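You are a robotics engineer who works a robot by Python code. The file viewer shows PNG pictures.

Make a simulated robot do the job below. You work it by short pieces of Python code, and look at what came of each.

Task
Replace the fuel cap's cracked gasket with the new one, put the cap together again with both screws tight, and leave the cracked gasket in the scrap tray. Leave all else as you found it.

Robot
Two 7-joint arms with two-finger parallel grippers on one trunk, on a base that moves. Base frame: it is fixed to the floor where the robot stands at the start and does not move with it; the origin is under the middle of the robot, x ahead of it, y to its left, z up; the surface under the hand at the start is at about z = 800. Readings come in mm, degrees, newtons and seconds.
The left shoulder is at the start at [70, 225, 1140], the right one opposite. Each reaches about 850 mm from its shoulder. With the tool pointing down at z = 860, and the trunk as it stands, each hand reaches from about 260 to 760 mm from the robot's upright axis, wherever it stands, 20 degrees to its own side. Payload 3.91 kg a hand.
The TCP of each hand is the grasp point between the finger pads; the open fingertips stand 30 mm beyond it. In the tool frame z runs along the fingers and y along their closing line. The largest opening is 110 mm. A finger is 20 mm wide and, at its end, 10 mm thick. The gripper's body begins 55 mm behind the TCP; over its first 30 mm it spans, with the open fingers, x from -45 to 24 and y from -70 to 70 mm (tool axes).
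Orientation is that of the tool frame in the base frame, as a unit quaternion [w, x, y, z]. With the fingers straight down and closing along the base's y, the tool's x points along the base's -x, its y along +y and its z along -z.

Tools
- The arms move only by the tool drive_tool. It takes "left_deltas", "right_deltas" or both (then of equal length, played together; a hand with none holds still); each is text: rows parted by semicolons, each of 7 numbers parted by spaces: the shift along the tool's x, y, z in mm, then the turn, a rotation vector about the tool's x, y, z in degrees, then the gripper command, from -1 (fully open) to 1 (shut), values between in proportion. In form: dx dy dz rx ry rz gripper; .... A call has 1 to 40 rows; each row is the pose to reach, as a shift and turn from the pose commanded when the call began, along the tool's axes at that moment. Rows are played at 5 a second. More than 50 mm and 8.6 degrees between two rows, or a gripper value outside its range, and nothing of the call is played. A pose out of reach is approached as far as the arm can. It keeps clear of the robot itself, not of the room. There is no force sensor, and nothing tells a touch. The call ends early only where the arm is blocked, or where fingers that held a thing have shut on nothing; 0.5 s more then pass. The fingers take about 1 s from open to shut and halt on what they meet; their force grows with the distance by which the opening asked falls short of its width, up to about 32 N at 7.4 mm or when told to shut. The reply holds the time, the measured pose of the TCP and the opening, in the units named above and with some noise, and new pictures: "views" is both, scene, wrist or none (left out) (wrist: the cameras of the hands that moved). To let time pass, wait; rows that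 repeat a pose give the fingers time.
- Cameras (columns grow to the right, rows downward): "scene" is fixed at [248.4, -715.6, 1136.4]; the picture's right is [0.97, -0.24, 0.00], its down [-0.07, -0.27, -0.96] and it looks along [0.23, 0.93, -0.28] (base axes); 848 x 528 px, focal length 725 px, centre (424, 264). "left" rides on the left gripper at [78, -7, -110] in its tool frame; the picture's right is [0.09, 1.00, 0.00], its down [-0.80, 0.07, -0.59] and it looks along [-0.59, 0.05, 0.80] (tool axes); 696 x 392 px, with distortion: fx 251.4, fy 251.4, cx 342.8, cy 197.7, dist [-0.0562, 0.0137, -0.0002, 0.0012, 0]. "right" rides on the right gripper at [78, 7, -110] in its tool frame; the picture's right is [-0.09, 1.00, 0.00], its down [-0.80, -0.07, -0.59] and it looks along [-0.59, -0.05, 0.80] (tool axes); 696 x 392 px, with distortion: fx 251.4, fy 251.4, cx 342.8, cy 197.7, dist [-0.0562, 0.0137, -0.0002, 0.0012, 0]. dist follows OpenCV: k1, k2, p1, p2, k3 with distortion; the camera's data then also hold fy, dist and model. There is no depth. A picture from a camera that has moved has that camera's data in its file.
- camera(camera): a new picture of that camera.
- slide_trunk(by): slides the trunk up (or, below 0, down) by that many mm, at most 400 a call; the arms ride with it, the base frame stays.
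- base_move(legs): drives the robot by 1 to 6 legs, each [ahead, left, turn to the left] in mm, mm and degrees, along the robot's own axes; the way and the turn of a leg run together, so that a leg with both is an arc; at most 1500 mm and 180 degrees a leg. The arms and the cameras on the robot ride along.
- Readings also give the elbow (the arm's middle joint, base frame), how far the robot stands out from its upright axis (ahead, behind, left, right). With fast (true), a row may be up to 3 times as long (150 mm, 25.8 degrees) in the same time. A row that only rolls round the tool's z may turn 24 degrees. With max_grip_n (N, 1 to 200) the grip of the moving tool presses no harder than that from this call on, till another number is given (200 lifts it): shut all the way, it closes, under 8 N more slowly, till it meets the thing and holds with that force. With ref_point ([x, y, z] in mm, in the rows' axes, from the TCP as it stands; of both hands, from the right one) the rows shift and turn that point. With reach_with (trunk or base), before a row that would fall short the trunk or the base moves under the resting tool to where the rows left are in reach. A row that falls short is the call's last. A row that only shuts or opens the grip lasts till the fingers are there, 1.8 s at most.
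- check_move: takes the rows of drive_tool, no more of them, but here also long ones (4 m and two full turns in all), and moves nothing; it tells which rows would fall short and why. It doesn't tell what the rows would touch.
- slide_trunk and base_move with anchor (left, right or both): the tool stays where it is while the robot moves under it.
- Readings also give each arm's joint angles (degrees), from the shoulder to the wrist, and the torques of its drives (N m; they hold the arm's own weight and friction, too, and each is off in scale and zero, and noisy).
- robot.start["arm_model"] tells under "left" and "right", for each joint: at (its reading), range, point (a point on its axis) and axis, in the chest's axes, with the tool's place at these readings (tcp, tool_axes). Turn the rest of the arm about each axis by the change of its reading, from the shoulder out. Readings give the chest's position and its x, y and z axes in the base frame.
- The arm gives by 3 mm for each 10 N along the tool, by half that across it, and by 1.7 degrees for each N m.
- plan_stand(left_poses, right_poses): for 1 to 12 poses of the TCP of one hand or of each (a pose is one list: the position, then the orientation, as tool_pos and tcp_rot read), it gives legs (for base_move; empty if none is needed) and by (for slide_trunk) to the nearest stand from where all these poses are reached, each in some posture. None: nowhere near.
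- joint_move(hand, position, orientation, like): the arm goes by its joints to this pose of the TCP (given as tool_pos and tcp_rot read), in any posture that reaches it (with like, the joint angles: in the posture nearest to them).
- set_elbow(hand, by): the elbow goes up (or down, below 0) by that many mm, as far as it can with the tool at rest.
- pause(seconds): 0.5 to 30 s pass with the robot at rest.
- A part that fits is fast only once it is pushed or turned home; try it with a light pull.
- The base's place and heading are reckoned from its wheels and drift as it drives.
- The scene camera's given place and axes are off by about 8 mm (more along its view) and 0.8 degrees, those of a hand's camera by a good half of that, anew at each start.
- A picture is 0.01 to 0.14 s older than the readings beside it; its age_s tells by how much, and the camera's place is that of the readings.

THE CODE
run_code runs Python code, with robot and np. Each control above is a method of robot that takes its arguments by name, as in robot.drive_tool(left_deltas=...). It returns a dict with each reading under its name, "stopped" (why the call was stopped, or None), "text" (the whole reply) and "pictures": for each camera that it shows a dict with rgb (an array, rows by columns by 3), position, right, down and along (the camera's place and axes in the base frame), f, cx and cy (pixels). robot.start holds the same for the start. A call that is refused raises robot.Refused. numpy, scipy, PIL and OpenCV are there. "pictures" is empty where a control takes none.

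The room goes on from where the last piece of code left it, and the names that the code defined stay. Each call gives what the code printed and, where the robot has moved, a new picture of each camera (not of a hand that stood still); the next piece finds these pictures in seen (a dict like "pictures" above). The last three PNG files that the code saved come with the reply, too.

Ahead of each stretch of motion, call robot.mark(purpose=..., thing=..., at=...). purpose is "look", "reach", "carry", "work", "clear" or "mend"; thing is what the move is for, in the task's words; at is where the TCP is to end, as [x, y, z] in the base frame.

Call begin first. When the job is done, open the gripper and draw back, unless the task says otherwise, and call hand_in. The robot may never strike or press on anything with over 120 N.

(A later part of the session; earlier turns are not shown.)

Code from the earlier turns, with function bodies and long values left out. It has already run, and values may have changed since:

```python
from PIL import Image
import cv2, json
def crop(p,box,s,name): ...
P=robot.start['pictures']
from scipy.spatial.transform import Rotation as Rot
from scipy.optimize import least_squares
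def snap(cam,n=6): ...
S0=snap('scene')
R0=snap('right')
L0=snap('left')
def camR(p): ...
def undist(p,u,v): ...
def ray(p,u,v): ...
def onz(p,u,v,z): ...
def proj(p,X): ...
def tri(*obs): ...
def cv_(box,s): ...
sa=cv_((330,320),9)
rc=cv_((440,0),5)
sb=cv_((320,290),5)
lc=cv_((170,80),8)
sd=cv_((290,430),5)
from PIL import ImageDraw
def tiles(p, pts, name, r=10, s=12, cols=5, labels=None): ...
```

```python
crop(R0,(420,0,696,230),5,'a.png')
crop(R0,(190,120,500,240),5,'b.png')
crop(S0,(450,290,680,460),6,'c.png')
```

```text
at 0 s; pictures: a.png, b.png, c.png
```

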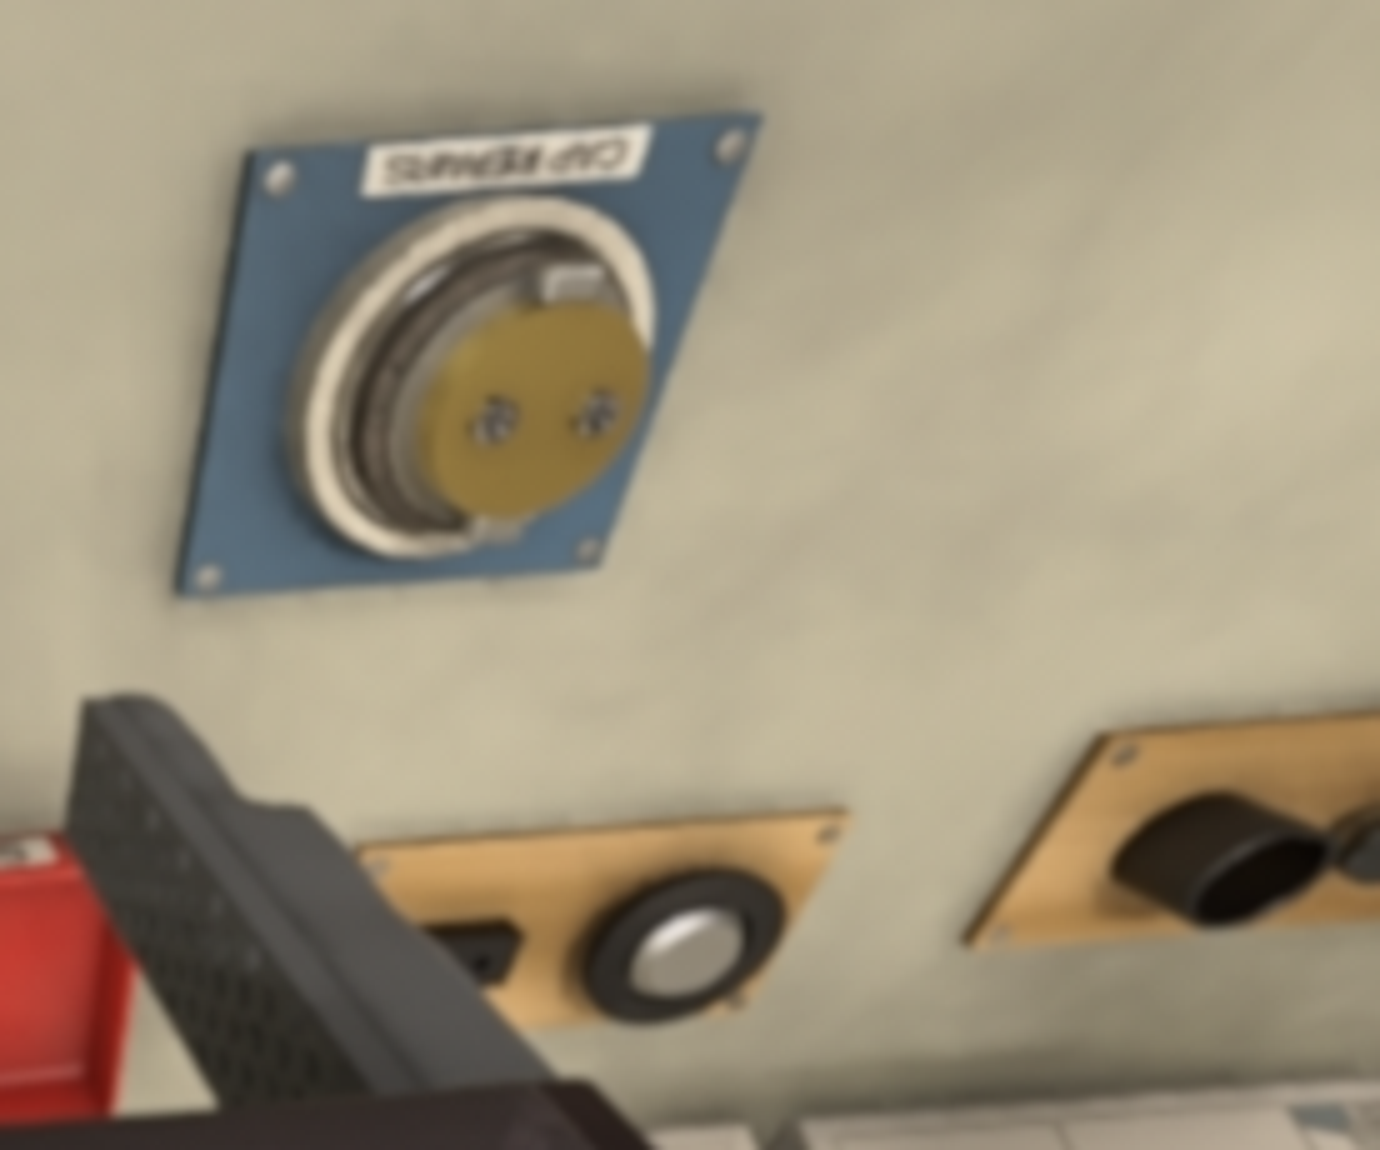

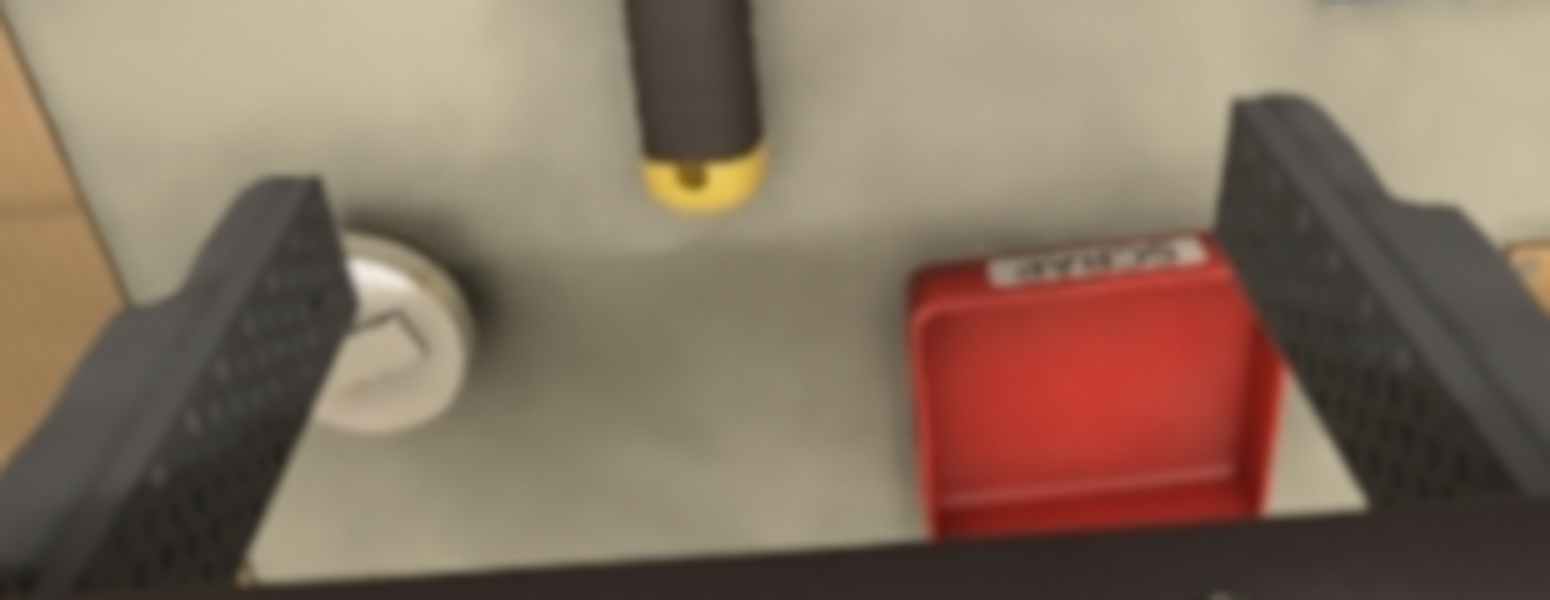

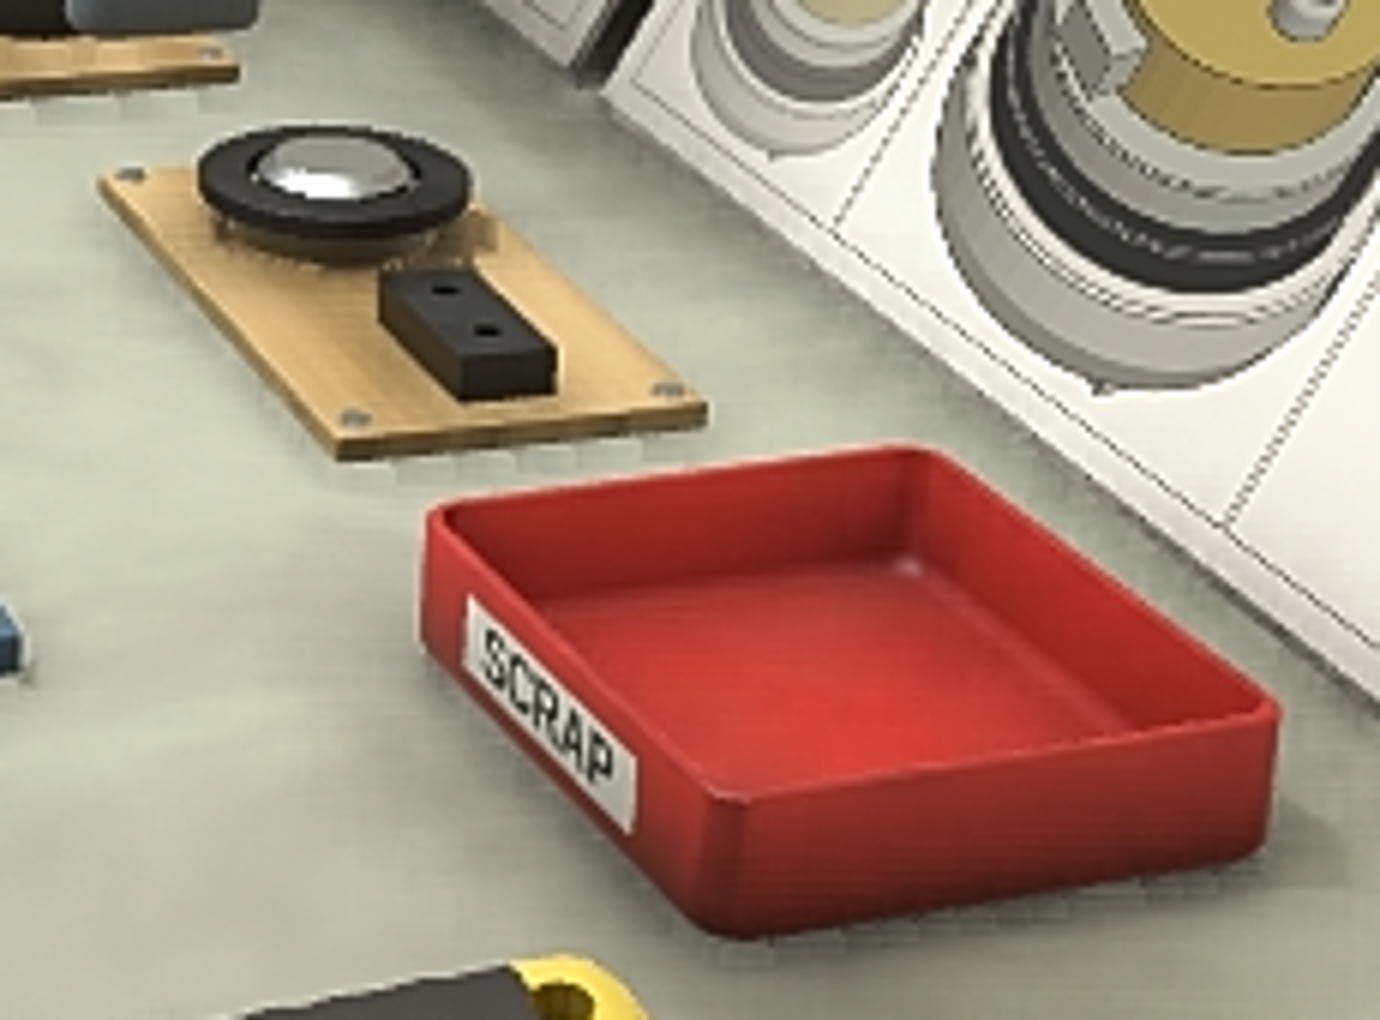

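```python
def q2R(q): return Rot.from_quat([q[1],q[2],q[3],q[0]]).as_matrix()
def R2q(R):
    x,y,z,w=Rot.from_matrix(R).as_quat(); return [w,x,y,z]
def rv(v): return Rot.from_rotvec(np.radians(v)).as_matrix()
def vr(R): return np.degrees(Rot.from_matrix(R).as_rotvec())
st=robot.start
MOUNT={}
for h in ['left','right']:
    Rt=q2R(st[h+'_tcp_rot']); pt=np.array(st[h+'_tool_pos']); p=P[h]
    MOUNT[h]=(Rt.T@(p['position']-pt),Rt.T@camR(p))
    print(h,MOUNT[h][0]); print(np.round(MOUNT[h][1],4).tolist())
def toolpose(p,h):
    Rt=camR(p)@MOUNT[h][1].T; return p['position']-Rt@MOUNT[h][0],Rt
V={'S0':('scene',S0),'R0':('right',R0),'L0':('left',L0)}
OBS=[]  # view, landmark name, uv, sigma
FIX=[]  # view, known base point, uv, sigma
def ob(v,f,d,s=0.35):
    for k,uv in d.items(): OBS.append((v,k,np.array(f(*uv)),s))
se=cv_((280,210),6); sf=cv_((450,290),6); l1=cv_((0,0),4); l2=cv_((348,0),4); r1=cv_((420,0),5); r2=cv_((190,120),5)
ob('S0',sa,dict(A1=(275,738),A2=(143,390),A3=(1047,657),A4=(838,326)))
ob('S0',sa,dict(SC1=(597,236),SC2=(555,168)),0.6)
ob('S0',sf,dict(B1=(355,418),B2=(130,174),B3=(668,389),H1=(486,329),H2=(445,289),PEG=(334,158)))
ob('S0',se,dict(C1=(970,551),C2=(655,184),C3=(1230,533),D3=(439,404),D4=(386,306)))
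ob('S0',sd,dict(HOLE=(1268,135)),0.6)
ob('R0',r1,dict(A1=(280,178),A2=(731,146),A3=(208,578),A4=(588,549),B1=(379,866),B2=(829,833),B4=(736,1000),C1=(1126,753),C3=(1001,933),H2=(482,962),PEG=(689,957)))
ob('R0',r1,dict(SC1=(495,420),SC2=(596,415)),0.6)
ob('R0',r2,dict(HOLE=(692,175)),0.6)
ob('L0',lc,dict(B1=(168,198),B2=(1066,266),B3=(262,576),B4=(1066,636),H1=(277,428),H2=(415,438),PEG=(803,485)))
ob('L0',l1,dict(A3=(390,21),A4=(780,55)))
ob('L0',l2,dict(C1=(80,411),C3=(51,604),C2=(1171,533),D3=(678,53),D4=(1037,105)))
def fixt(v,pose,f,lst,s):
    for X,uv in lst: FIX.append((v,pose[0]+pose[1]@np.array(X,float),np.array(f(*uv)),s))
fixt('R0',toolpose(R0,'right'),r2,[((9,-55,30),(319,178)),((-9,-55,30),(356,305)),((9,55,30),(1235,100)),((-9,55,30),(1217,230))],1.0)
fixt('L0',toolpose(L0,'left'),l1,[((9,-55,30),(1033,603)),((-9,-55,30),(1043,705))],1.0)
fixt('L0',toolpose(L0,'left'),l2,[((9,55,30),(336,661)),((-9,55,30),(305,760))],1.0)
fixt('S0',toolpose(R0,'right'),se,[((0,55,30),(910,247)),((0,-65,30),(1190,510))],1.5)
for v,X,uv,s in FIX: print(v,proj(V[v][1],X)-uv)
CAL={c:np.zeros(6) for c in ['scene','left','right']}
def corr(p,c,e=None):
    e=CAL[c] if e is None else e
    R=camR(p); q=dict(p); q['position']=p['position']+R@e[:3]; R2=R@rv(e[3:])
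    q['right'],q['down'],q['along']=R2.T; return q
LM={}
EQ=[('A1','A2',2),('A1','A3',2),('A1','A4',2),('B1','B2',2),('B1','B3',2),('B1','B4',2),('B1','C1',2),('C1','C2',2),('C1','C3',2),('D3','D4',2),('H1','H2',2),('SC1','SC2',2)]
DV={}
def bundle(show=True):
    names=sorted({o[1] for o in OBS})
    for n in names:
        if n not in LM: LM[n]=tri(*[(corr(V[o[0]][1],V[o[0]][0]),*o[2]) for o in OBS if o[1]==n])[0]
    cams=['scene','left','right']; hv=[v for v in V if V[v][0]!='scene' and any(o[0]==v for o in OBS)]
    def unpack(x):
        C={c:x[6*i:6*i+6] for i,c in enumerate(cams)}
        L={n:x[18+3*i:21+3*i] for i,n in enumerate(names)}; k=18+3*len(names)
        D={v:x[k+6*i:k+6*i+6] for i,v in enumerate(hv)}
        return C,L,D
    def res(x):
        C,L,D=unpack(x); r=[]
        used={o[0] for o in OBS}|{o[0] for o in FIX}
        Q={v:corr(V[v][1],V[v][0],C[V[v][0]]+D.get(v,0)) for v in used}
        for v in sorted(used):
            oo=[o for o in OBS if o[0]==v]
            if oo: r.append(((proj(Q[v],np.array([L[o[1]] for o in oo]))-np.array([o[2] for o in oo]))/np.array([[o[3]] for o in oo])).ravel())
            oo=[o for o in FIX if o[0]==v]
            if oo: r.append(((proj(corr(V[v][1],V[v][0],C[V[v][0]]),np.array([o[1] for o in oo]))-np.array([o[2] for o in oo]))/np.array([[o[3]] for o in oo])).ravel())
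        r.append(C['scene']/[6,6,10,.6,.6,.6])
        for c in cams[1:]: r.append(C[c]/[3,3,4,.4,.4,.4])
        for v in hv: r.append(D[v]/[.25,.25,.25,.06,.06,.06])
        r.append(np.array([(L[a][i]-L[b][i])/0.1 for a,b,i in EQ if a in L and b in L]))
        return np.concatenate(r)
    x0=np.concatenate([CAL[c] for c in cams]+[LM[n] for n in names]+[np.zeros(6) for v in hv])
    s=least_squares(res,x0,loss='soft_l1',f_scale=2.)
    C,L,D=unpack(s.x); CAL.update(C); LM.update(L); DV.update(D)
    sg=np.sqrt(np.diag(np.linalg.inv(s.jac.T@s.jac))); Cs,Ls,_=unpack(sg)
    if show:
        print('cost',s.cost,len(s.fun)-len(s.x))
        for c in cams: print(c,C[c],Cs[c])
        for n in names: print(n,L[n],Ls[n])
        for v,n,uv,sg_ in OBS:
            e=proj(corr(V[v][1],V[v][0],C[V[v][0]]+D.get(v,0)),L[n])-uv
            if np.abs(e).max()>0.8: print('big',v,n,e)
bundle()
for v,X,uv,s in FIX: print(v,proj(corr(V[v][1],V[v][0]),X)-uv)
```

```text
left [  78.91   -6.04 -110.2 ]
[[0.0851, -0.8009, -0.5927], [0.9964, 0.0684, 0.0507], [-0.0, -0.5949, 0.8038]]
right [  79.04    7.22 -109.67]
[[-0.0883, -0.7986, -0.5953], [0.9961, -0.0707, -0.053], [0.0003, -0.5976, 0.8018]]
R0 [0.54 5.36]
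R0 [0.97 3.64]
R0 [-5.36  6.69]
R0 [-5.02  6.16]
L0 [-5.23 -3.55]
L0 [-4.37 -3.68]
L0 [-2.03 -4.46]
L0 [-1.95 -5.45]
S0 [ -1.7  -10.62]
S0 [ -4.75 -11.87]
cost 16.62463910964758 67
scene [-3.49 -2.5  20.5   0.48  0.28 -0.27] [1.55 1.24 2.46 0.09 0.13 0.18]
left [-1.61 -2.35 -2.83 -0.02 -0.16 -0.4 ] [0.65 0.89 0.81 0.29 0.18 0.13]
right [-2.09  2.62  4.28 -0.06  0.26  0.17] [0.57 0.74 0.81 0.23 0.15 0.14]
A1 [351.57 -47.88 805.55] [0.72 0.75 0.98]
A2 [351.71  50.04 805.54] [0.78 0.97 0.98]
A3 [439.74 -48.16 805.55] [0.8  0.65 0.98]
A4 [439.9   49.82 805.54] [0.82 0.62 0.97]
B1 [534.   21.8 803.1] [0.9  0.63 1.06]
B2 [533.69 159.44 803.11] [1.02 0.69 1.06]
B3 [598.12  21.59 803.09] [1.06 0.8  1.07]
B4 [597.54 159.32 803.09] [1.22 0.75 1.07]
C1 [513.86 236.59 803.1 ] [1.09 0.82 1.07]
C2 [513.74 601.4  803.1 ] [1.72 2.95 1.08]
C3 [577.67 236.28 803.09] [1.24 0.85 1.08]
D3 [409.98 371.64 806.11] [1.23 1.31 1.23]
D4 [410.18 469.57 806.11] [1.4  1.91 1.23]
H1 [566.05  35.93 812.75] [0.96 0.73 1.05]
H2 [566.08  57.82 812.75] [0.96 0.66 1.05]
HOLE [ 469.69 -222.25  828.76] [0.95 0.95 1.21]
PEG [566.3  120.36 817.81] [1.02 0.67 1.08]
SC1 [395.52 -11.45 846.26] [0.81 1.12 1.16]
SC2 [395.57  10.09 846.26] [0.83 1.18 1.16]
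R0 [ 0.08 -0.02]
R0 [ 0.74 -0.77]
R0 [-0.78  0.36]
R0 [-0.83  0.85]
L0 [0.   0.49]
L0 [ 0.39 -0.34]
L0 [-0.05  0.38]
L0 [-0.08 -1.3 ]
S0 [-0.7  -2.27]
S0 [-1.05 -0.96]
at 0 s; pictures: none, as the robot has not moved
```

```python
def mk_mount(sg,r=78.6,z=-110):
    a=np.radians(5*sg); t=np.radians(36.5); e=np.array([np.cos(a),np.sin(a),0]); Z=np.array([0,0,1.])
    right=np.array([-np.sin(a),np.cos(a),0]); along=-np.sin(t)*e+np.cos(t)*Z; down=np.cross(along,right)
    return e*r+Z*z,np.stack([right,down,along],1)
MOUNT={'left':mk_mount(-1),'right':mk_mount(1)}
FIX.clear()
fixt('R0',toolpose(R0,'right'),r2,[((9,-55,30),(319,178)),((-9,-55,30),(356,305)),((9,55,30),(1235,100)),((-9,55,30),(1217,230))],1.0)
fixt('L0',toolpose(L0,'left'),l1,[((9,-55,30),(1033,603)),((-9,-55,30),(1043,705))],1.0)
fixt('L0',toolpose(L0,'left'),l2,[((9,55,30),(336,661)),((-9,55,30),(305,760))],1.0)
fixt('S0',toolpose(R0,'right'),se,[((0,55,30),(910,247)),((0,-65,30),(1190,510))],1.5)
bundle(False)
for h,p in [('left',L0),('right',R0)]: 
    a,b=toolpose(p,h); print(a,vr(b@np.diag([-1,1,-1])))
cS=corr(S0,'scene'); cR=corr(R0,'right'); r3=cv_((270,0),6)
o,d1=ray(cR,*r3(265,3)); _,d2=ray(cR,*r3(366,930)); n=np.cross(d1,d2); n/=np.linalg.norm(n)
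print('shaft pt off plane',ray(cR,*r3(315,470))[1]@n*310, ray(cR,*r3(323,530))[1]@n*310,ray(cR,*r3(346,750))[1]@n*310)
def onpl(p,uv,o,n):
    a,d=ray(p,*uv); return a+d*((o-a)@n)/(d@n)
for nm,uv in dict(tip=(60,433),black=(166,412),shaft=(715,307),mid=(1080,245),end=(1300,205)).items(): print(nm,onpl(cS,sd(*uv),o,n))
tip=onpl(cS,sd(60,433),o,n); ax=onpl(cS,sd(1290,207),o,n)-tip; ax/=np.linalg.norm(ax); print(ax*100)
def rect(p,o,ex,ey,xr,yr,s):
    xs=np.arange(xr[0],xr[1],1/s)+.5/s; ys=np.arange(yr[0],yr[1],1/s)+.5/s
    X=np.asarray(o,float)+xs[None,:,None]*np.asarray(ex,float)+ys[:,None,None]*np.asarray(ey,float)
    uv=(proj(p,X)-.5).astype(np.float32)
    return cv2.remap(p['rgb'],uv[...,0],uv[...,1],cv2.INTER_CUBIC)
def grid(im,xr,yr,s,st=10,lab=(0,0),sgn=(1,1),al=90):
    im=Image.fromarray(im); d=ImageDraw.Draw(im,'RGBA')
    for x in np.arange(np.ceil(xr[0]/st)*st,xr[1],st):
        d.line([((x-xr[0])*s,0),((x-xr[0])*s,im.height)],fill=(0,255,255,al)); d.text(((x-xr[0])*s+2,0),'%g'%(sgn[0]*x+lab[0]),fill=(255,0,0))
    for y in np.arange(np.ceil(yr[0]/st)*st,yr[1],st):
        d.line([(0,(y-yr[0])*s),(im.width,(y-yr[0])*s)],fill=(0,255,255,al)); d.text((0,(y-yr[0])*s+1),'%g'%(sgn[1]*y+lab[1]),fill=(255,0,0))
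    return np.array(im)
ims=[]
for c in (cS,cR):
    e=np.cross(ax,tip-c['position']); e/=-np.linalg.norm(e)
    ims.append(grid(rect(c,tip,ax,e,(-5,205),(-25,25),7),(-5,205),(-25,25),7))
Image.fromarray(np.vstack(ims)).save('a.png')
# cap side view
c0=np.array([395.6,0,800.]); e=np.cross([0,0,1],cS['position']-c0); e/=np.linalg.norm(e)
Image.fromarray(np.hstack([grid(rect(c,[395.6,0,843],[0,1,0],[1,0,0],(-45,45),(-45,45),8),(-45,45),(-45,45),8) for c in (cS,cR)])).save('b.png')
```

```text
[512.41 209.55 998.71] [ 0.   -0.01 -0.  ]
[ 396.84 -197.09 1013.35] [ 0.08  0.03 -0.07]
shaft pt off plane 0.0953268949772463 -0.17828497722767594 0.02983445140317513
tip [ 278.62 -217.99  803.08]
black [ 294.44 -218.14  804.18]
shaft [ 379.58 -218.99  809.48]
mid [ 439.38 -219.69  811.85]
end [ 476.76 -220.09  813.8 ]
[99.85 -1.06  5.38]
at 0 s; pictures: a.png, b.png
```

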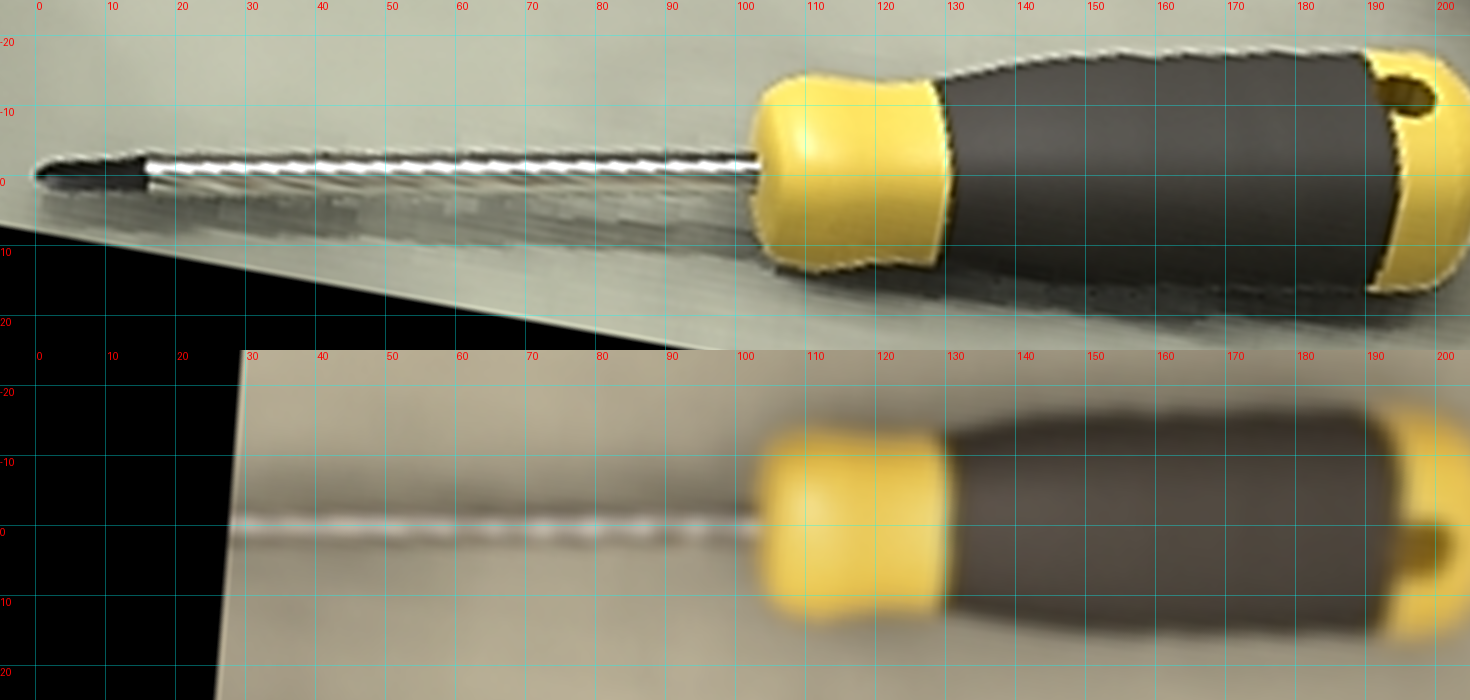

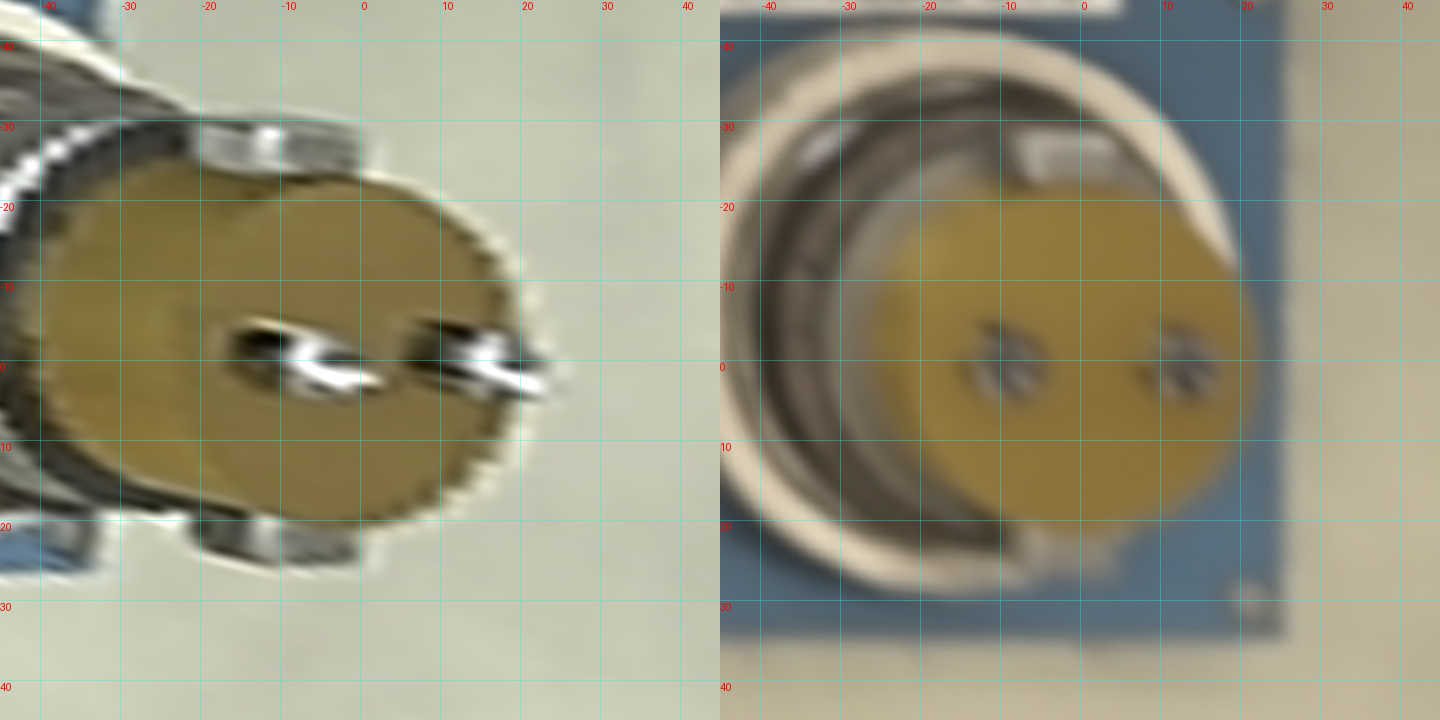

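```python
from scipy.spatial.transform import Slerp
DOWN=np.diag([-1.,1,-1])
def yawR(a): return rv([0,0,a])@DOWN
def yaw_of(R): return np.degrees(np.arctan2(-R[1,0],-R[0,0]))
CMD={'left':toolpose(L0,'left'),'right':toolpose(R0,'right')}
GR={'left':110.,'right':110.}
def g_(w): return float(np.clip(1-2*w/110,-1,1))
def rows(h,path,base=None):
    p0,R0_=base or CMD[h]
    return '; '.join(' '.join('%.3f'%x for x in [*(R0_.T@(p-p0)),*vr(R0_.T@R),g_(w)]) for p,R,w in path)
def plan(h,wps,v=40.,om=8.,n=None,blend=25.,start=None):
    # wps: list of (pos,R,width); corner-rounded path with eased timing
    s0=start or (*CMD[h],GR[h])
    W=[s0]+[(np.array(p,float),R,w) for p,R,w in wps]
    L=[max(np.linalg.norm(b[0]-a[0])/v,np.linalg.norm(vr(a[1].T@b[1]))/om,1e-3) for a,b in zip(W,W[1:])]
    T=np.r_[0,np.cumsum(L)]
    bl=[0]+[min(blend/v,L[i]/2,L[i+1]/2) for i in range(len(L)-1)]+[0]
    def ramp(x,b): return 0. if x<=-b else (x if x>=b else (x+b)**2/(4*b))
    def at(t):
        p=W[0][0].copy();R=W[0][1].copy();w=W[0][2]
        for i in range(len(L)):
            f=(ramp(t-T[i],bl[i])-ramp(t-T[i+1],bl[i+1]))/L[i]
            p=p+f*(W[i+1][0]-W[i][0]); R=R@rv(f*vr(W[i][1].T@W[i+1][1])); w+=f*(W[i+1][2]-W[i][2])
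        return p,R,w
    if n is None: n=int(np.ceil(T[-1]*1.03+(1.6 if T[-1]>0.5 else 0)))
    k=np.arange(n)+.5; sp=np.minimum(1,np.minimum(k,n-k)/1.6); u=np.cumsum(sp)/sp.sum()
    return [at(x*T[-1]) for x in u]
LOG=[]
def actual(h):
    return toolpose(robot.camera(camera=h)['pictures'][h],h)
def report(r,hs):
    for h in hs:
        p,R=actual(h); LOG.append((h,p,R,CMD[h],r))
        print(h,'at',p,'err',p-CMD[h][0],vr(R@CMD[h][1].T),'yaw %.1f'%yaw_of(R),'w',r[h+'_width'],'\n   q',r[h+'_joint angles'],'tq',r[h+'_joint torques'])
    if r['stopped']: print('STOPPED',r['stopped'],r['text'])
def play(left=None,right=None,quiet=False,**kw):
    P_={h:x for h,x in (('left',left),('right',right)) if x}
    N=max(len(x) for x in P_.values())
    for h in P_: P_[h]=P_[h]+[P_[h][-1]]*(N-len(P_[h]))
    for i in range(0,N,40):
        r=robot.drive_tool(**{h+'_deltas':rows(h,x[i:i+40]) for h,x in P_.items()},**kw)
        for h,x in P_.items():
            e=x[i:i+40][-1]; CMD[h]=(e[0],e[1]); GR[h]=e[2]
        if r['stopped']: break
    if not quiet or r['stopped']: report(r,P_)
    if r['stopped']: raise RuntimeError(r['stopped'])
    return r
def grip(h,w,**kw): return play(**{h:[(*CMD[h],w)]},**kw)
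def check(left=None,right=None):
    r=robot.check_move(**{h+'_deltas':rows(h,[(np.array(p,float),R,w) for p,R,w in x]) for h,x in (('left',left),('right',right)) if x}); print(r['text']); return r
SD_TIP=np.array([278.6,-218.0,803.1]); SD_AX=np.array([99.83,-1.06,5.75]); SD_AX/=np.linalg.norm(SD_AX)
def frame_xz(x,z):
    x=np.array(x,float);x/=np.linalg.norm(x); z=np.array(z,float); z=z-x*(z@x); z/=np.linalg.norm(z); return np.stack([x,np.cross(z,x),z],1)
RG=frame_xz(-SD_AX,[0,0,-1]); PG=SD_TIP+118*SD_AX-RG[:,2]*21
print(PG)
a=np.array([0,-1,-1])/2**.5; RH=frame_xz(a,[0,1,-1]); LHp=np.array([430,-40,1040.]); RHp=LHp+50*a-21*RH[:,2]
LH=frame_xz([1,0,0],a)
r=check(right=[(PG+[0,0,60],RG,55),(PG,RG,55),(PG+[0,0,60],RG,55),(RHp,RH,55)])
print(r.keys())
r=check(left=[([470,150,1060],yawR(-90),60),(LHp-90*a,LH,60),(LHp,LH,60),([395,0,1040],yawR(-250),60),([395,-11,1013],yawR(-320),60)]+[([395,-11,1013],yawR(y),60) for y in range(-300,30,20)])
```

```text
[ 395.19 -219.24  830.85]
every row is in reach
dict_keys(['stopped', 'text', 'every row is in reach', 'pictures'])
left hand would fall short: row 4, 5, 6, 7, 8, 9, 10, 11, 12, 21, 22 (row 4: joint 5, 7 at its end (1 is at the shoulder); short by 27.0 mm and 137.0 degrees; another posture of the arm reaches the last pose; with reach_with the robot looks for a place from which the rows are in reach)
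at 0 s; pictures: scene
```

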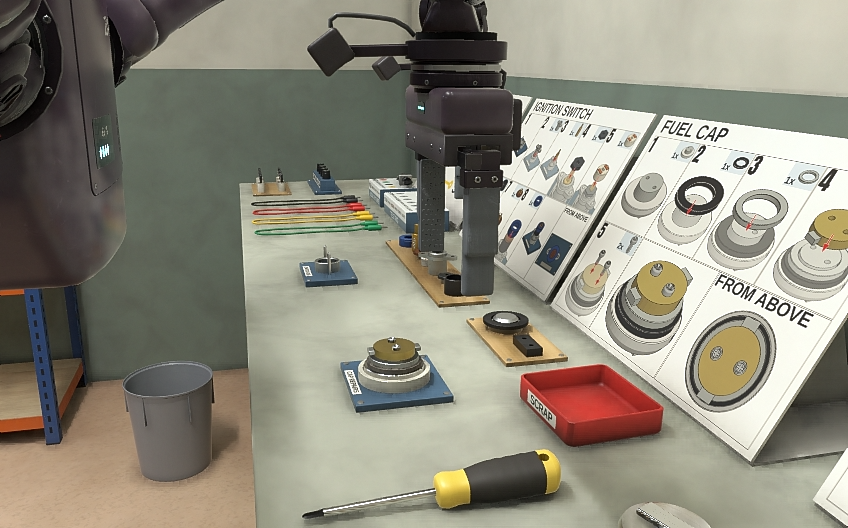

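```python
def rows(h,path,base=None):
    p0,R0_=base or CMD[h]; out=[]; prev=np.zeros(3)
    for p,R,w in path:
        v=vr(R0_.T@R); n=np.linalg.norm(v)
        u=v/n if n>1e-6 else (prev/np.linalg.norm(prev) if np.linalg.norm(prev)>1e-6 else np.zeros(3))
        v=min([v+360*k*u for k in (-2,-1,0,1)],key=lambda x:np.linalg.norm(x-prev)); prev=v
        out.append(' '.join('%.3f'%x for x in [*(R0_.T@(p-p0)),*v,g_(w)]))
    return '; '.join(out)
r=check(left=[([470,150,1060],yawR(-90),60),(LHp-90*a,LH,60),(LHp,LH,60),([395,0,1040],yawR(-250),60),([395,-11,1013],yawR(-320),60)]+[([395,-11,1013],yawR(y),60) for y in range(-300,30,20)])
r=check(left=[([395,-11,1013],yawR(y),60) for y in [-100,-200,-300,-320,-330,-340,-350,-359,-370,-380]])
r=check(left=[([395,-11,1013],yawR(y),60) for y in [-100,-50,-40,-30,-20,-10,0,10]])
for y in (0,45,90):
    print(y); r=check(right=[([395,0,900],yawR(y),60),([395,0,845],yawR(y),60),([566,120,900],yawR(y),60),([566,120,837],yawR(y),60),([566,36,845],yawR(y),60),([570,-100,840],yawR(y),60)])
r=check(left=[([395,-11,1013],yawR(-100),60),([566,36,1030],yawR(-100),60),([566,36,980],yawR(-100),60)])
# poster board location
print(onz(cS,752,463,797),onz(cS,551,307,797))
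cL=corr(L0,'left'); print(onz(cL,*l1(197,705),800))
o,d=ray(cS,662,115); 
for y in (150,170,190): print(o+d*(y-o[1])/d[1])
print('tray',[onz(cS,*sf(*uv),823) for uv in [(428,508),(925,445),(1280,708),(725,800)]])
```

```text
left hand would fall short: row 21, 22 (row 21: joint 5, 7 at its end (1 is at the shoulder); short by 1.0 mm and 8.0 degrees; another posture of the arm reaches the last pose; with reach_with the robot looks for a place from which the rows are in reach)
every row is in reach
left hand would fall short: row 7, 8 (row 7: joint 5, 7 at its end (1 is at the shoulder); short by 2.0 mm and 8.0 degrees; another posture of the arm reaches the last pose; with reach_with the robot looks for a place from which the rows are in reach)
0
right hand would fall short: row 1, 2, 3, 4, 5 (row 1: joint 5, 7 at its end (1 is at the shoulder); short by 123.0 mm and 0.0 degrees; another posture of the arm reaches the last pose; with reach_with the robot looks for a place from which the rows are in reach)
45
right hand would fall short: row 3, 4 (row 3: the arm would meet the robot's body; short by 36.0 mm and 0.0 degrees; another posture of the arm reaches the last pose; with reach_with the robot looks for a place from which the rows are in reach)
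90
right hand would fall short: row 3, 4 (row 3: the arm would meet the other arm; short by 47.0 mm and 0.0 degrees; another posture of the arm reaches the last pose; with reach_with the robot looks for a place from which the rows are in reach)
every row is in reach
[ 664.36 -224.91  797.  ] [662.36 196.63 797.  ]
[ 661.44 -233.46  800.  ]
[ 780.31  150.   1064.48]
[ 792.86  170.   1062.86]
[ 805.41  190.   1061.24]
tray [array([515.07, -59.99, 823.  ]), array([610.19, -55.67, 823.  ]), array([ 615.75, -159.74,  823.  ]), array([ 519.62, -166.57,  823.  ])]
at 0 s; pictures: scene
```

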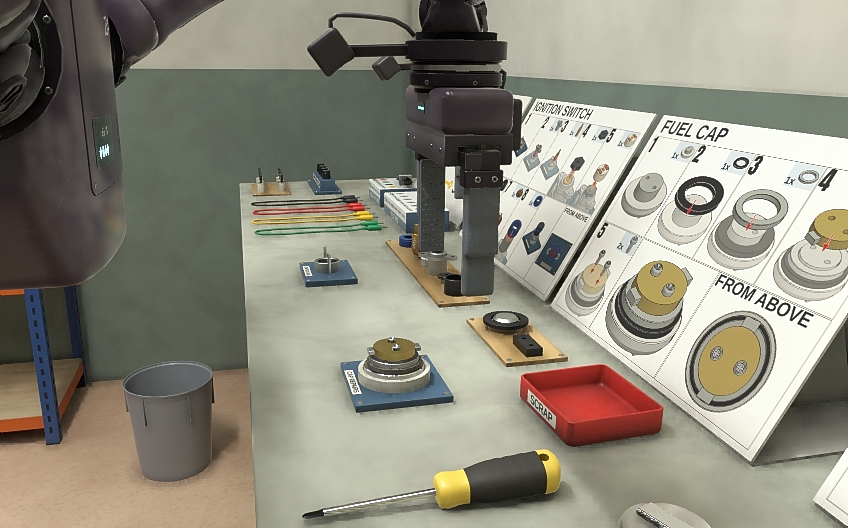

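```python
for y in (45,90,135):
    r=robot.plan_stand(right_poses=[[566,120,837,*R2q(yawR(y))],[566,120,870,*R2q(yawR(y))],[395,0,850,*R2q(yawR(y))]]); print(y,r['text'])
for y in (90,):
    check(right=[([395,0,880],yawR(y),60),([566,36,860],yawR(y),60),([566,80,860],yawR(y),60),([566,100,860],yawR(y),60),([566,120,860],yawR(y),60),([566,120,837],yawR(y),60)])
    check(right=[([395,-50,880],yawR(y),60),([566,36,860],yawR(y),60),([566,80,860],yawR(y),60),([566,100,860],yawR(y),60),([566,120,860],yawR(y),60),([566,120,837],yawR(y),60)],left=[([380,330,1080],yawR(-90),60)]*6)
check(left=[([395,0,900],yawR(-120),60),([395,-219,900],yawR(-180),60),([395,-219,831],yawR(-180),60),([395,0,900],yawR(-120),60),([560,-100,870],yawR(-120),60),([560,-100,835],yawR(-120),60)],right=[([350,-450,1080],yawR(0),60)]*6)
```

```text
45 legs: [[0.0, 75.0, 0.0], [0.0, 0.0, 15.0]]
by: 0.0
90 legs: [[0.0, 75.0, 0.0], [0.0, 0.0, 15.0]]
by: 0.0
135 legs: [[0.0, 75.0, 0.0], [0.0, 0.0, 15.0]]
by: 0.0
right hand would fall short: row 4, 5, 6 (row 4: the arm would meet the robot's body; short by 17.0 mm and 0.0 degrees; no clear posture reaches the last pose from here; it does with the base 71.0 mm ahead and 71.0 to the left; it does with the tool turned by [15.0, 0.0, 0.0] degrees about the base axes; with reach_with the robot looks for a place from which the rows are in reach)
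left hand would fall short: row 1, 2, 3, 4, 5, 6 (row 1: joint 3, 5 at its end (1 is at the shoulder); short by 29.0 mm and 12.0 degrees; another posture of the arm reaches the last pose; with reach_with the robot looks for a place from which the rows are in reach)
right hand would fall short: row 4, 5, 6 (row 4: the arm would meet the robot's body; short by 14.0 mm and 0.0 degrees; no clear posture reaches the last pose from here; it does with the base 71.0 mm ahead and 71.0 to the left; it does with the tool turned by [15.0, 0.0, 0.0] degrees about the base axes; with reach_with the robot looks for a place from which the rows are in reach)
left hand would fall short: row 2, 3, 4, 5, 6 (row 2: the arm would meet the robot's body; short by 72.0 mm and 19.0 degrees; no clear posture reaches the last pose from here; it does with the base 0.0 mm ahead and -100.0 to the left; it does with the tool turned by [4.0, -14.0, 0.0] degrees about the base axes; with reach_with the robot looks for a place from which the rows are in reach)
right hand would fall short: row 1, 2, 3, 4, 5, 6 (row 1: joint 3, 5 at its end (1 is at the shoulder); short by 150.0 mm and 0.0 degrees; another posture of the arm reaches the last pose; with reach_with the robot looks for a place from which the rows are in reach)
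at 0 s; pictures: scene
```

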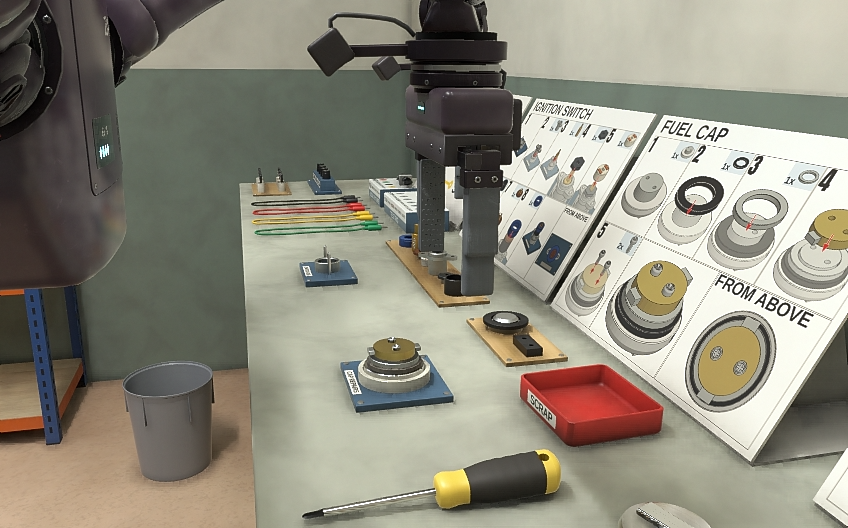

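```python
for dx,dy in [(0,60),(0,80),(30,60),(50,60)]:
    o=np.array([dx,dy,0.]); print(o)
    check(right=[(np.array(p)-o,yawR(90),60) for p in [[395,-50,900],[395,11,850],[566,36,860],[566,120,890],[566,120,837],[395,0,850]]])
    check(left=[(np.array([395,-11,1013])-o,yawR(y),60) for y in [-100,-200,-300,-340,-360,-380,-300,-200,-100,-50,-40,-30]])
```

```text
[ 0. 60.  0.]
every row is in reach
left hand would fall short: row 3, 4, 5, 7, 8, 9 (row 3: the arm would meet the other arm; short by 0.0 mm and 40.0 degrees; another posture of the arm reaches the last pose; with reach_with the robot looks for a place from which the rows are in reach)
[ 0. 80.  0.]
every row is in reach
left hand would fall short: row 3, 4, 5, 7, 8, 9 (row 3: the arm would meet the other arm; short by 0.0 mm and 54.0 degrees; another posture of the arm reaches the last pose; with reach_with the robot looks for a place from which the rows are in reach)
[30. 60.  0.]
every row is in reach
left hand would fall short: row 5, 6, 7, 8 (row 5: joint 5, 7 at its end (1 is at the shoulder); short by 1.0 mm and 15.0 degrees; another posture of the arm reaches the last pose; with reach_with the robot looks for a place from which the rows are in reach)
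[50. 60.  0.]
every row is in reach
left hand would fall short: row 5, 6, 7, 8 (row 5: joint 5, 7 at its end (1 is at the shoulder); short by 1.0 mm and 19.0 degrees; another posture of the arm reaches the last pose; with reach_with the robot looks for a place from which the rows are in reach)
at 0 s; pictures: scene
```

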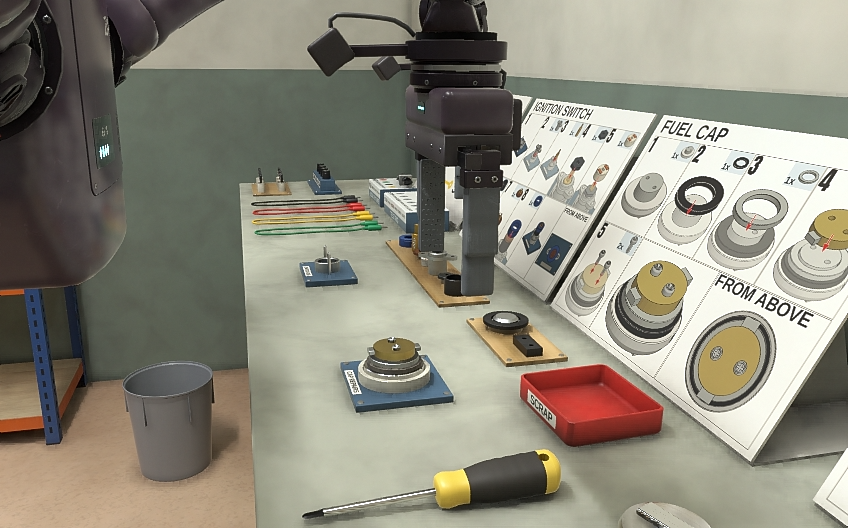

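```python
robot.mark(purpose='reach',thing='screwdriver',at=PG.tolist())
r=robot.base_move(legs=[[0,60,0]]); print(r['text'])
S1=snap('scene');R1=snap('right');L1=snap('left')
CMD={'left':toolpose(L1,'left'),'right':toolpose(R1,'right')}
for h in CMD: print(CMD[h][0],vr(CMD[h][1]@DOWN))
def vis(p,c,names=None):
    q=corr(p,c); out={}
    for n in (names or sorted(LM)):
        X=LM[n]; cc=(X-q['position'])@camR(q); uv=proj(q,X)
        if cc[2]>10 and abs(cc[0]/cc[2])<1.7 and abs(cc[1]/cc[2])<1 and 3<uv[0]<p['rgb'].shape[1]-3 and 3<uv[1]<p['rgb'].shape[0]-3: out[n]=uv
    return out
def showlm(v,name,names=None,**kw):
    c,p=V[v]; d=vis(p,c,names); f=tiles(p,list(d.values()),name,labels=list(d),**kw); ks=list(d)
    def add(s=0.35,**pts):
        for n,xy in pts.items(): OBS.append((v,n,np.array(f(ks.index(n),*xy)),s))
    return add
V['S1']=('scene',S1);V['R1']=('right',R1);V['L1']=('left',L1)
aR=showlm('R1','a.png'); aL=showlm('L1','b.png')
```

```text
time: 1.6
left_tool_pos: [513.1, 270.6, 999.3]
left_tcp_rot: [-0.001, 0.0, 1.0, 0.0]
left_width: 109.9
left_joint angles: [125.0, 36.8, -117.0, 93.5, -83.8, 26.9, 141.6]
left_joint torques: [13.8, -2.64, 6.9, -1.82, -0.23, -0.03, 0.19]
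left_elbow: [281.3, 452.3, 1276.9]
right_tool_pos: [398.0, -134.6, 1013.0]
right_tcp_rot: [-0.002, 0.001, 1.0, 0.0]
right_width: 110.1
right_joint angles: [135.3, 48.1, -114.7, 122.1, -83.8, 30.0, 159.2]
right_joint torques: [9.96, -3.93, 6.84, -1.77, 0.06, 0.01, 0.0]
right_elbow: [225.7, -377.3, 1287.7]
trunk travel left (down, up): [-635.0, 305.0]
robot x, y, heading: [0.3, 64.6, -0.2]
stands out: [565.0, 265.0, 470.0, 509.0]
chest position: [4.9, 62.7, 1139.8]
chest axes: [[1.0, -0.0022, -0.004], [0.0022, 1.0, -0.0005], [0.004, 0.0005, 1.0]]
[512.59 271.63 998.97] [ 0.04  0.17 -0.15]
[ 395.93 -136.5  1012.58] [-0.09  0.17 -0.27]
at 2 s; pictures: scene, right, left, a.png, b.png
```

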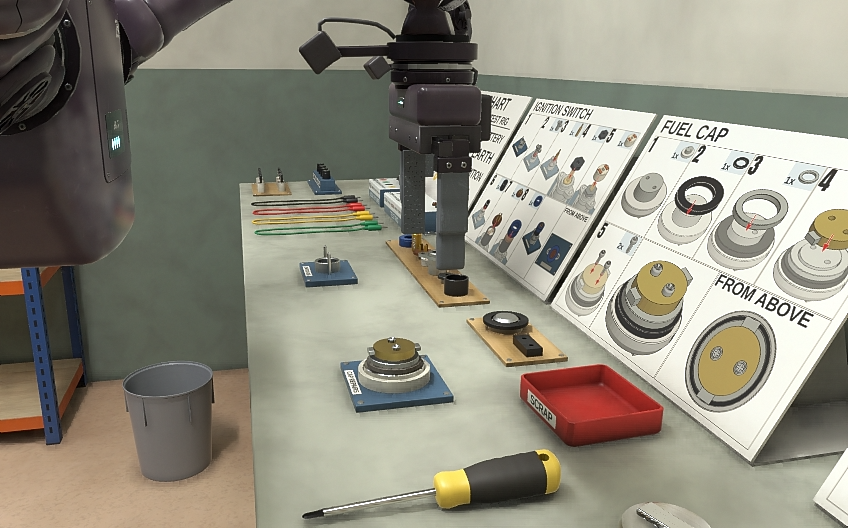

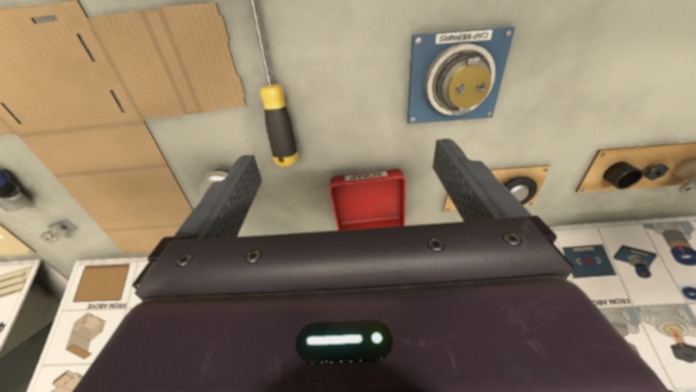

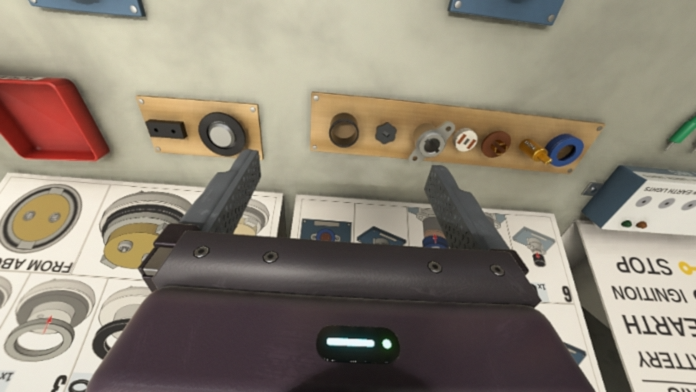

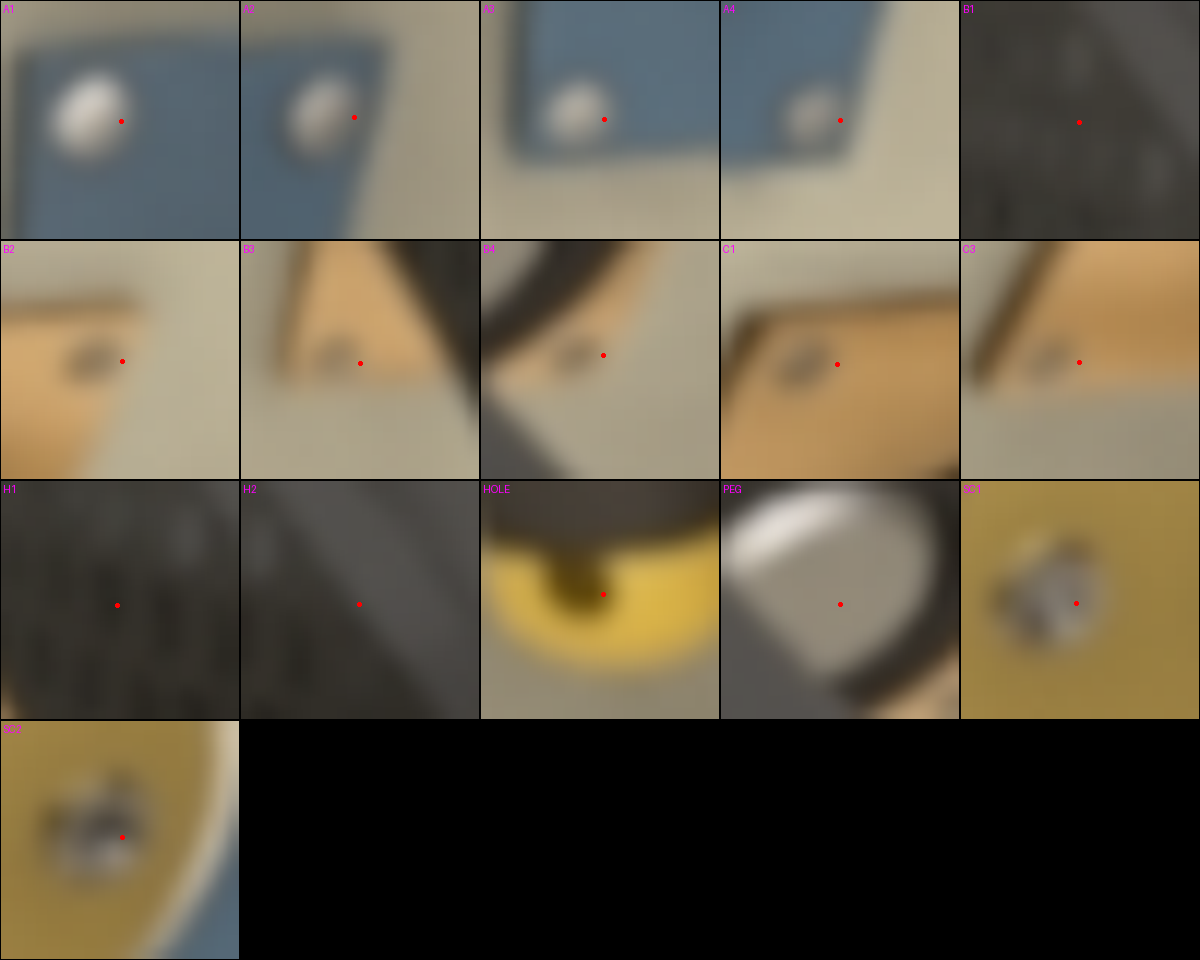

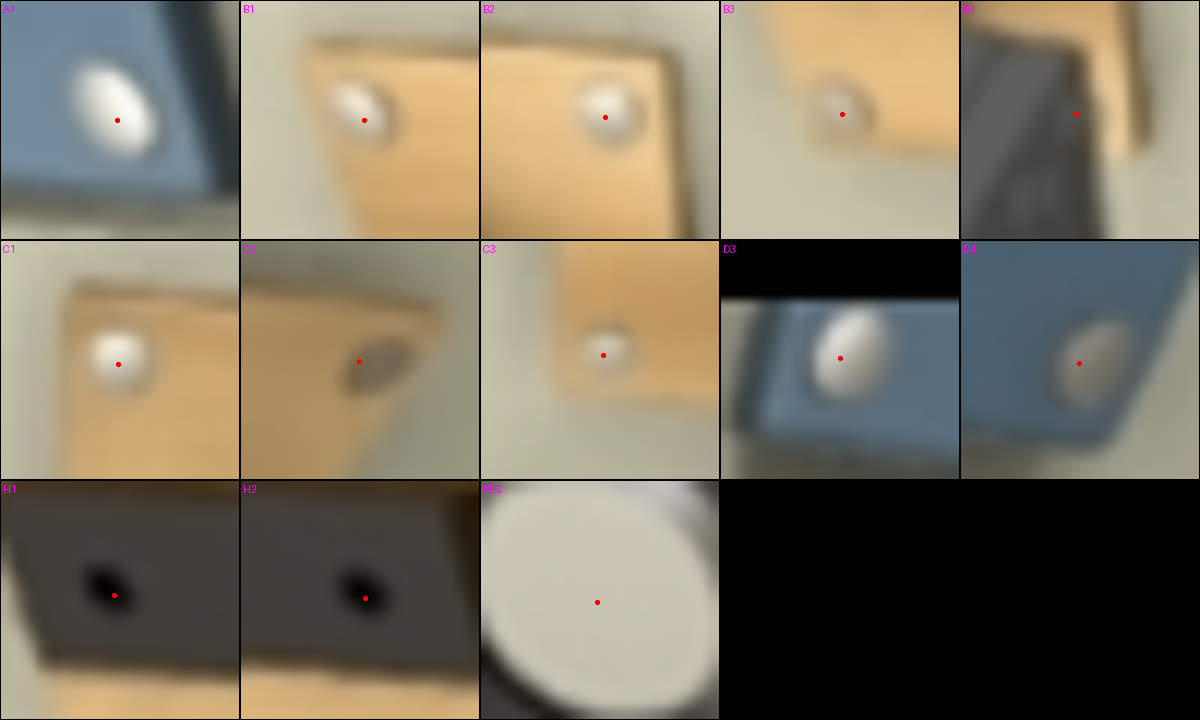

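```python
for h,p in (('right',R1),('left',L1)):
    for q in p['all']:
        a_,b_=toolpose(q['pictures'][h],h); print(h,a_,vr(b_@DOWN),q['pictures'][h]['age_s'])
    a_,b_=toolpose(seen[h],h); print('seen',a_,vr(b_@DOWN))
    for i in range(2):
        a_,b_=actual(h); print('now',a_,vr(b_@DOWN))
```

```text
right [ 395.93 -136.5  1012.58] [-0.09  0.17 -0.27] 0.032
right [ 395.93 -136.5  1012.58] [-0.09  0.17 -0.27] 0.032
right [ 395.93 -136.5  1012.58] [-0.09  0.17 -0.27] 0.032
right [ 395.93 -136.5  1012.58] [-0.09  0.17 -0.27] 0.032
right [ 395.93 -136.5  1012.58] [-0.09  0.17 -0.27] 0.032
right [ 395.93 -136.5  1012.58] [-0.09  0.17 -0.27] 0.032
seen [ 395.93 -136.5  1012.58] [-0.09  0.17 -0.27]
now [ 395.93 -136.5  1012.58] [-0.09  0.17 -0.27]
now [ 395.93 -136.5  1012.58] [-0.09  0.17 -0.27]
left [512.59 271.63 998.97] [ 0.04  0.17 -0.15] 0.037
left [512.59 271.63 998.97] [ 0.04  0.17 -0.15] 0.037
left [512.59 271.63 998.97] [ 0.04  0.17 -0.15] 0.037
left [512.59 271.63 998.97] [ 0.04  0.17 -0.15] 0.037
left [512.59 271.63 998.97] [ 0.04  0.17 -0.15] 0.037
left [512.59 271.63 998.97] [ 0.04  0.17 -0.15] 0.037
seen [512.59 271.63 998.97] [ 0.04  0.17 -0.15]
now [512.59 271.63 998.97] [ 0.04  0.17 -0.15]
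now [512.59 271.63 998.97] [ 0.04  0.17 -0.15]
at 2 s; pictures: none, as the robot has not moved
```

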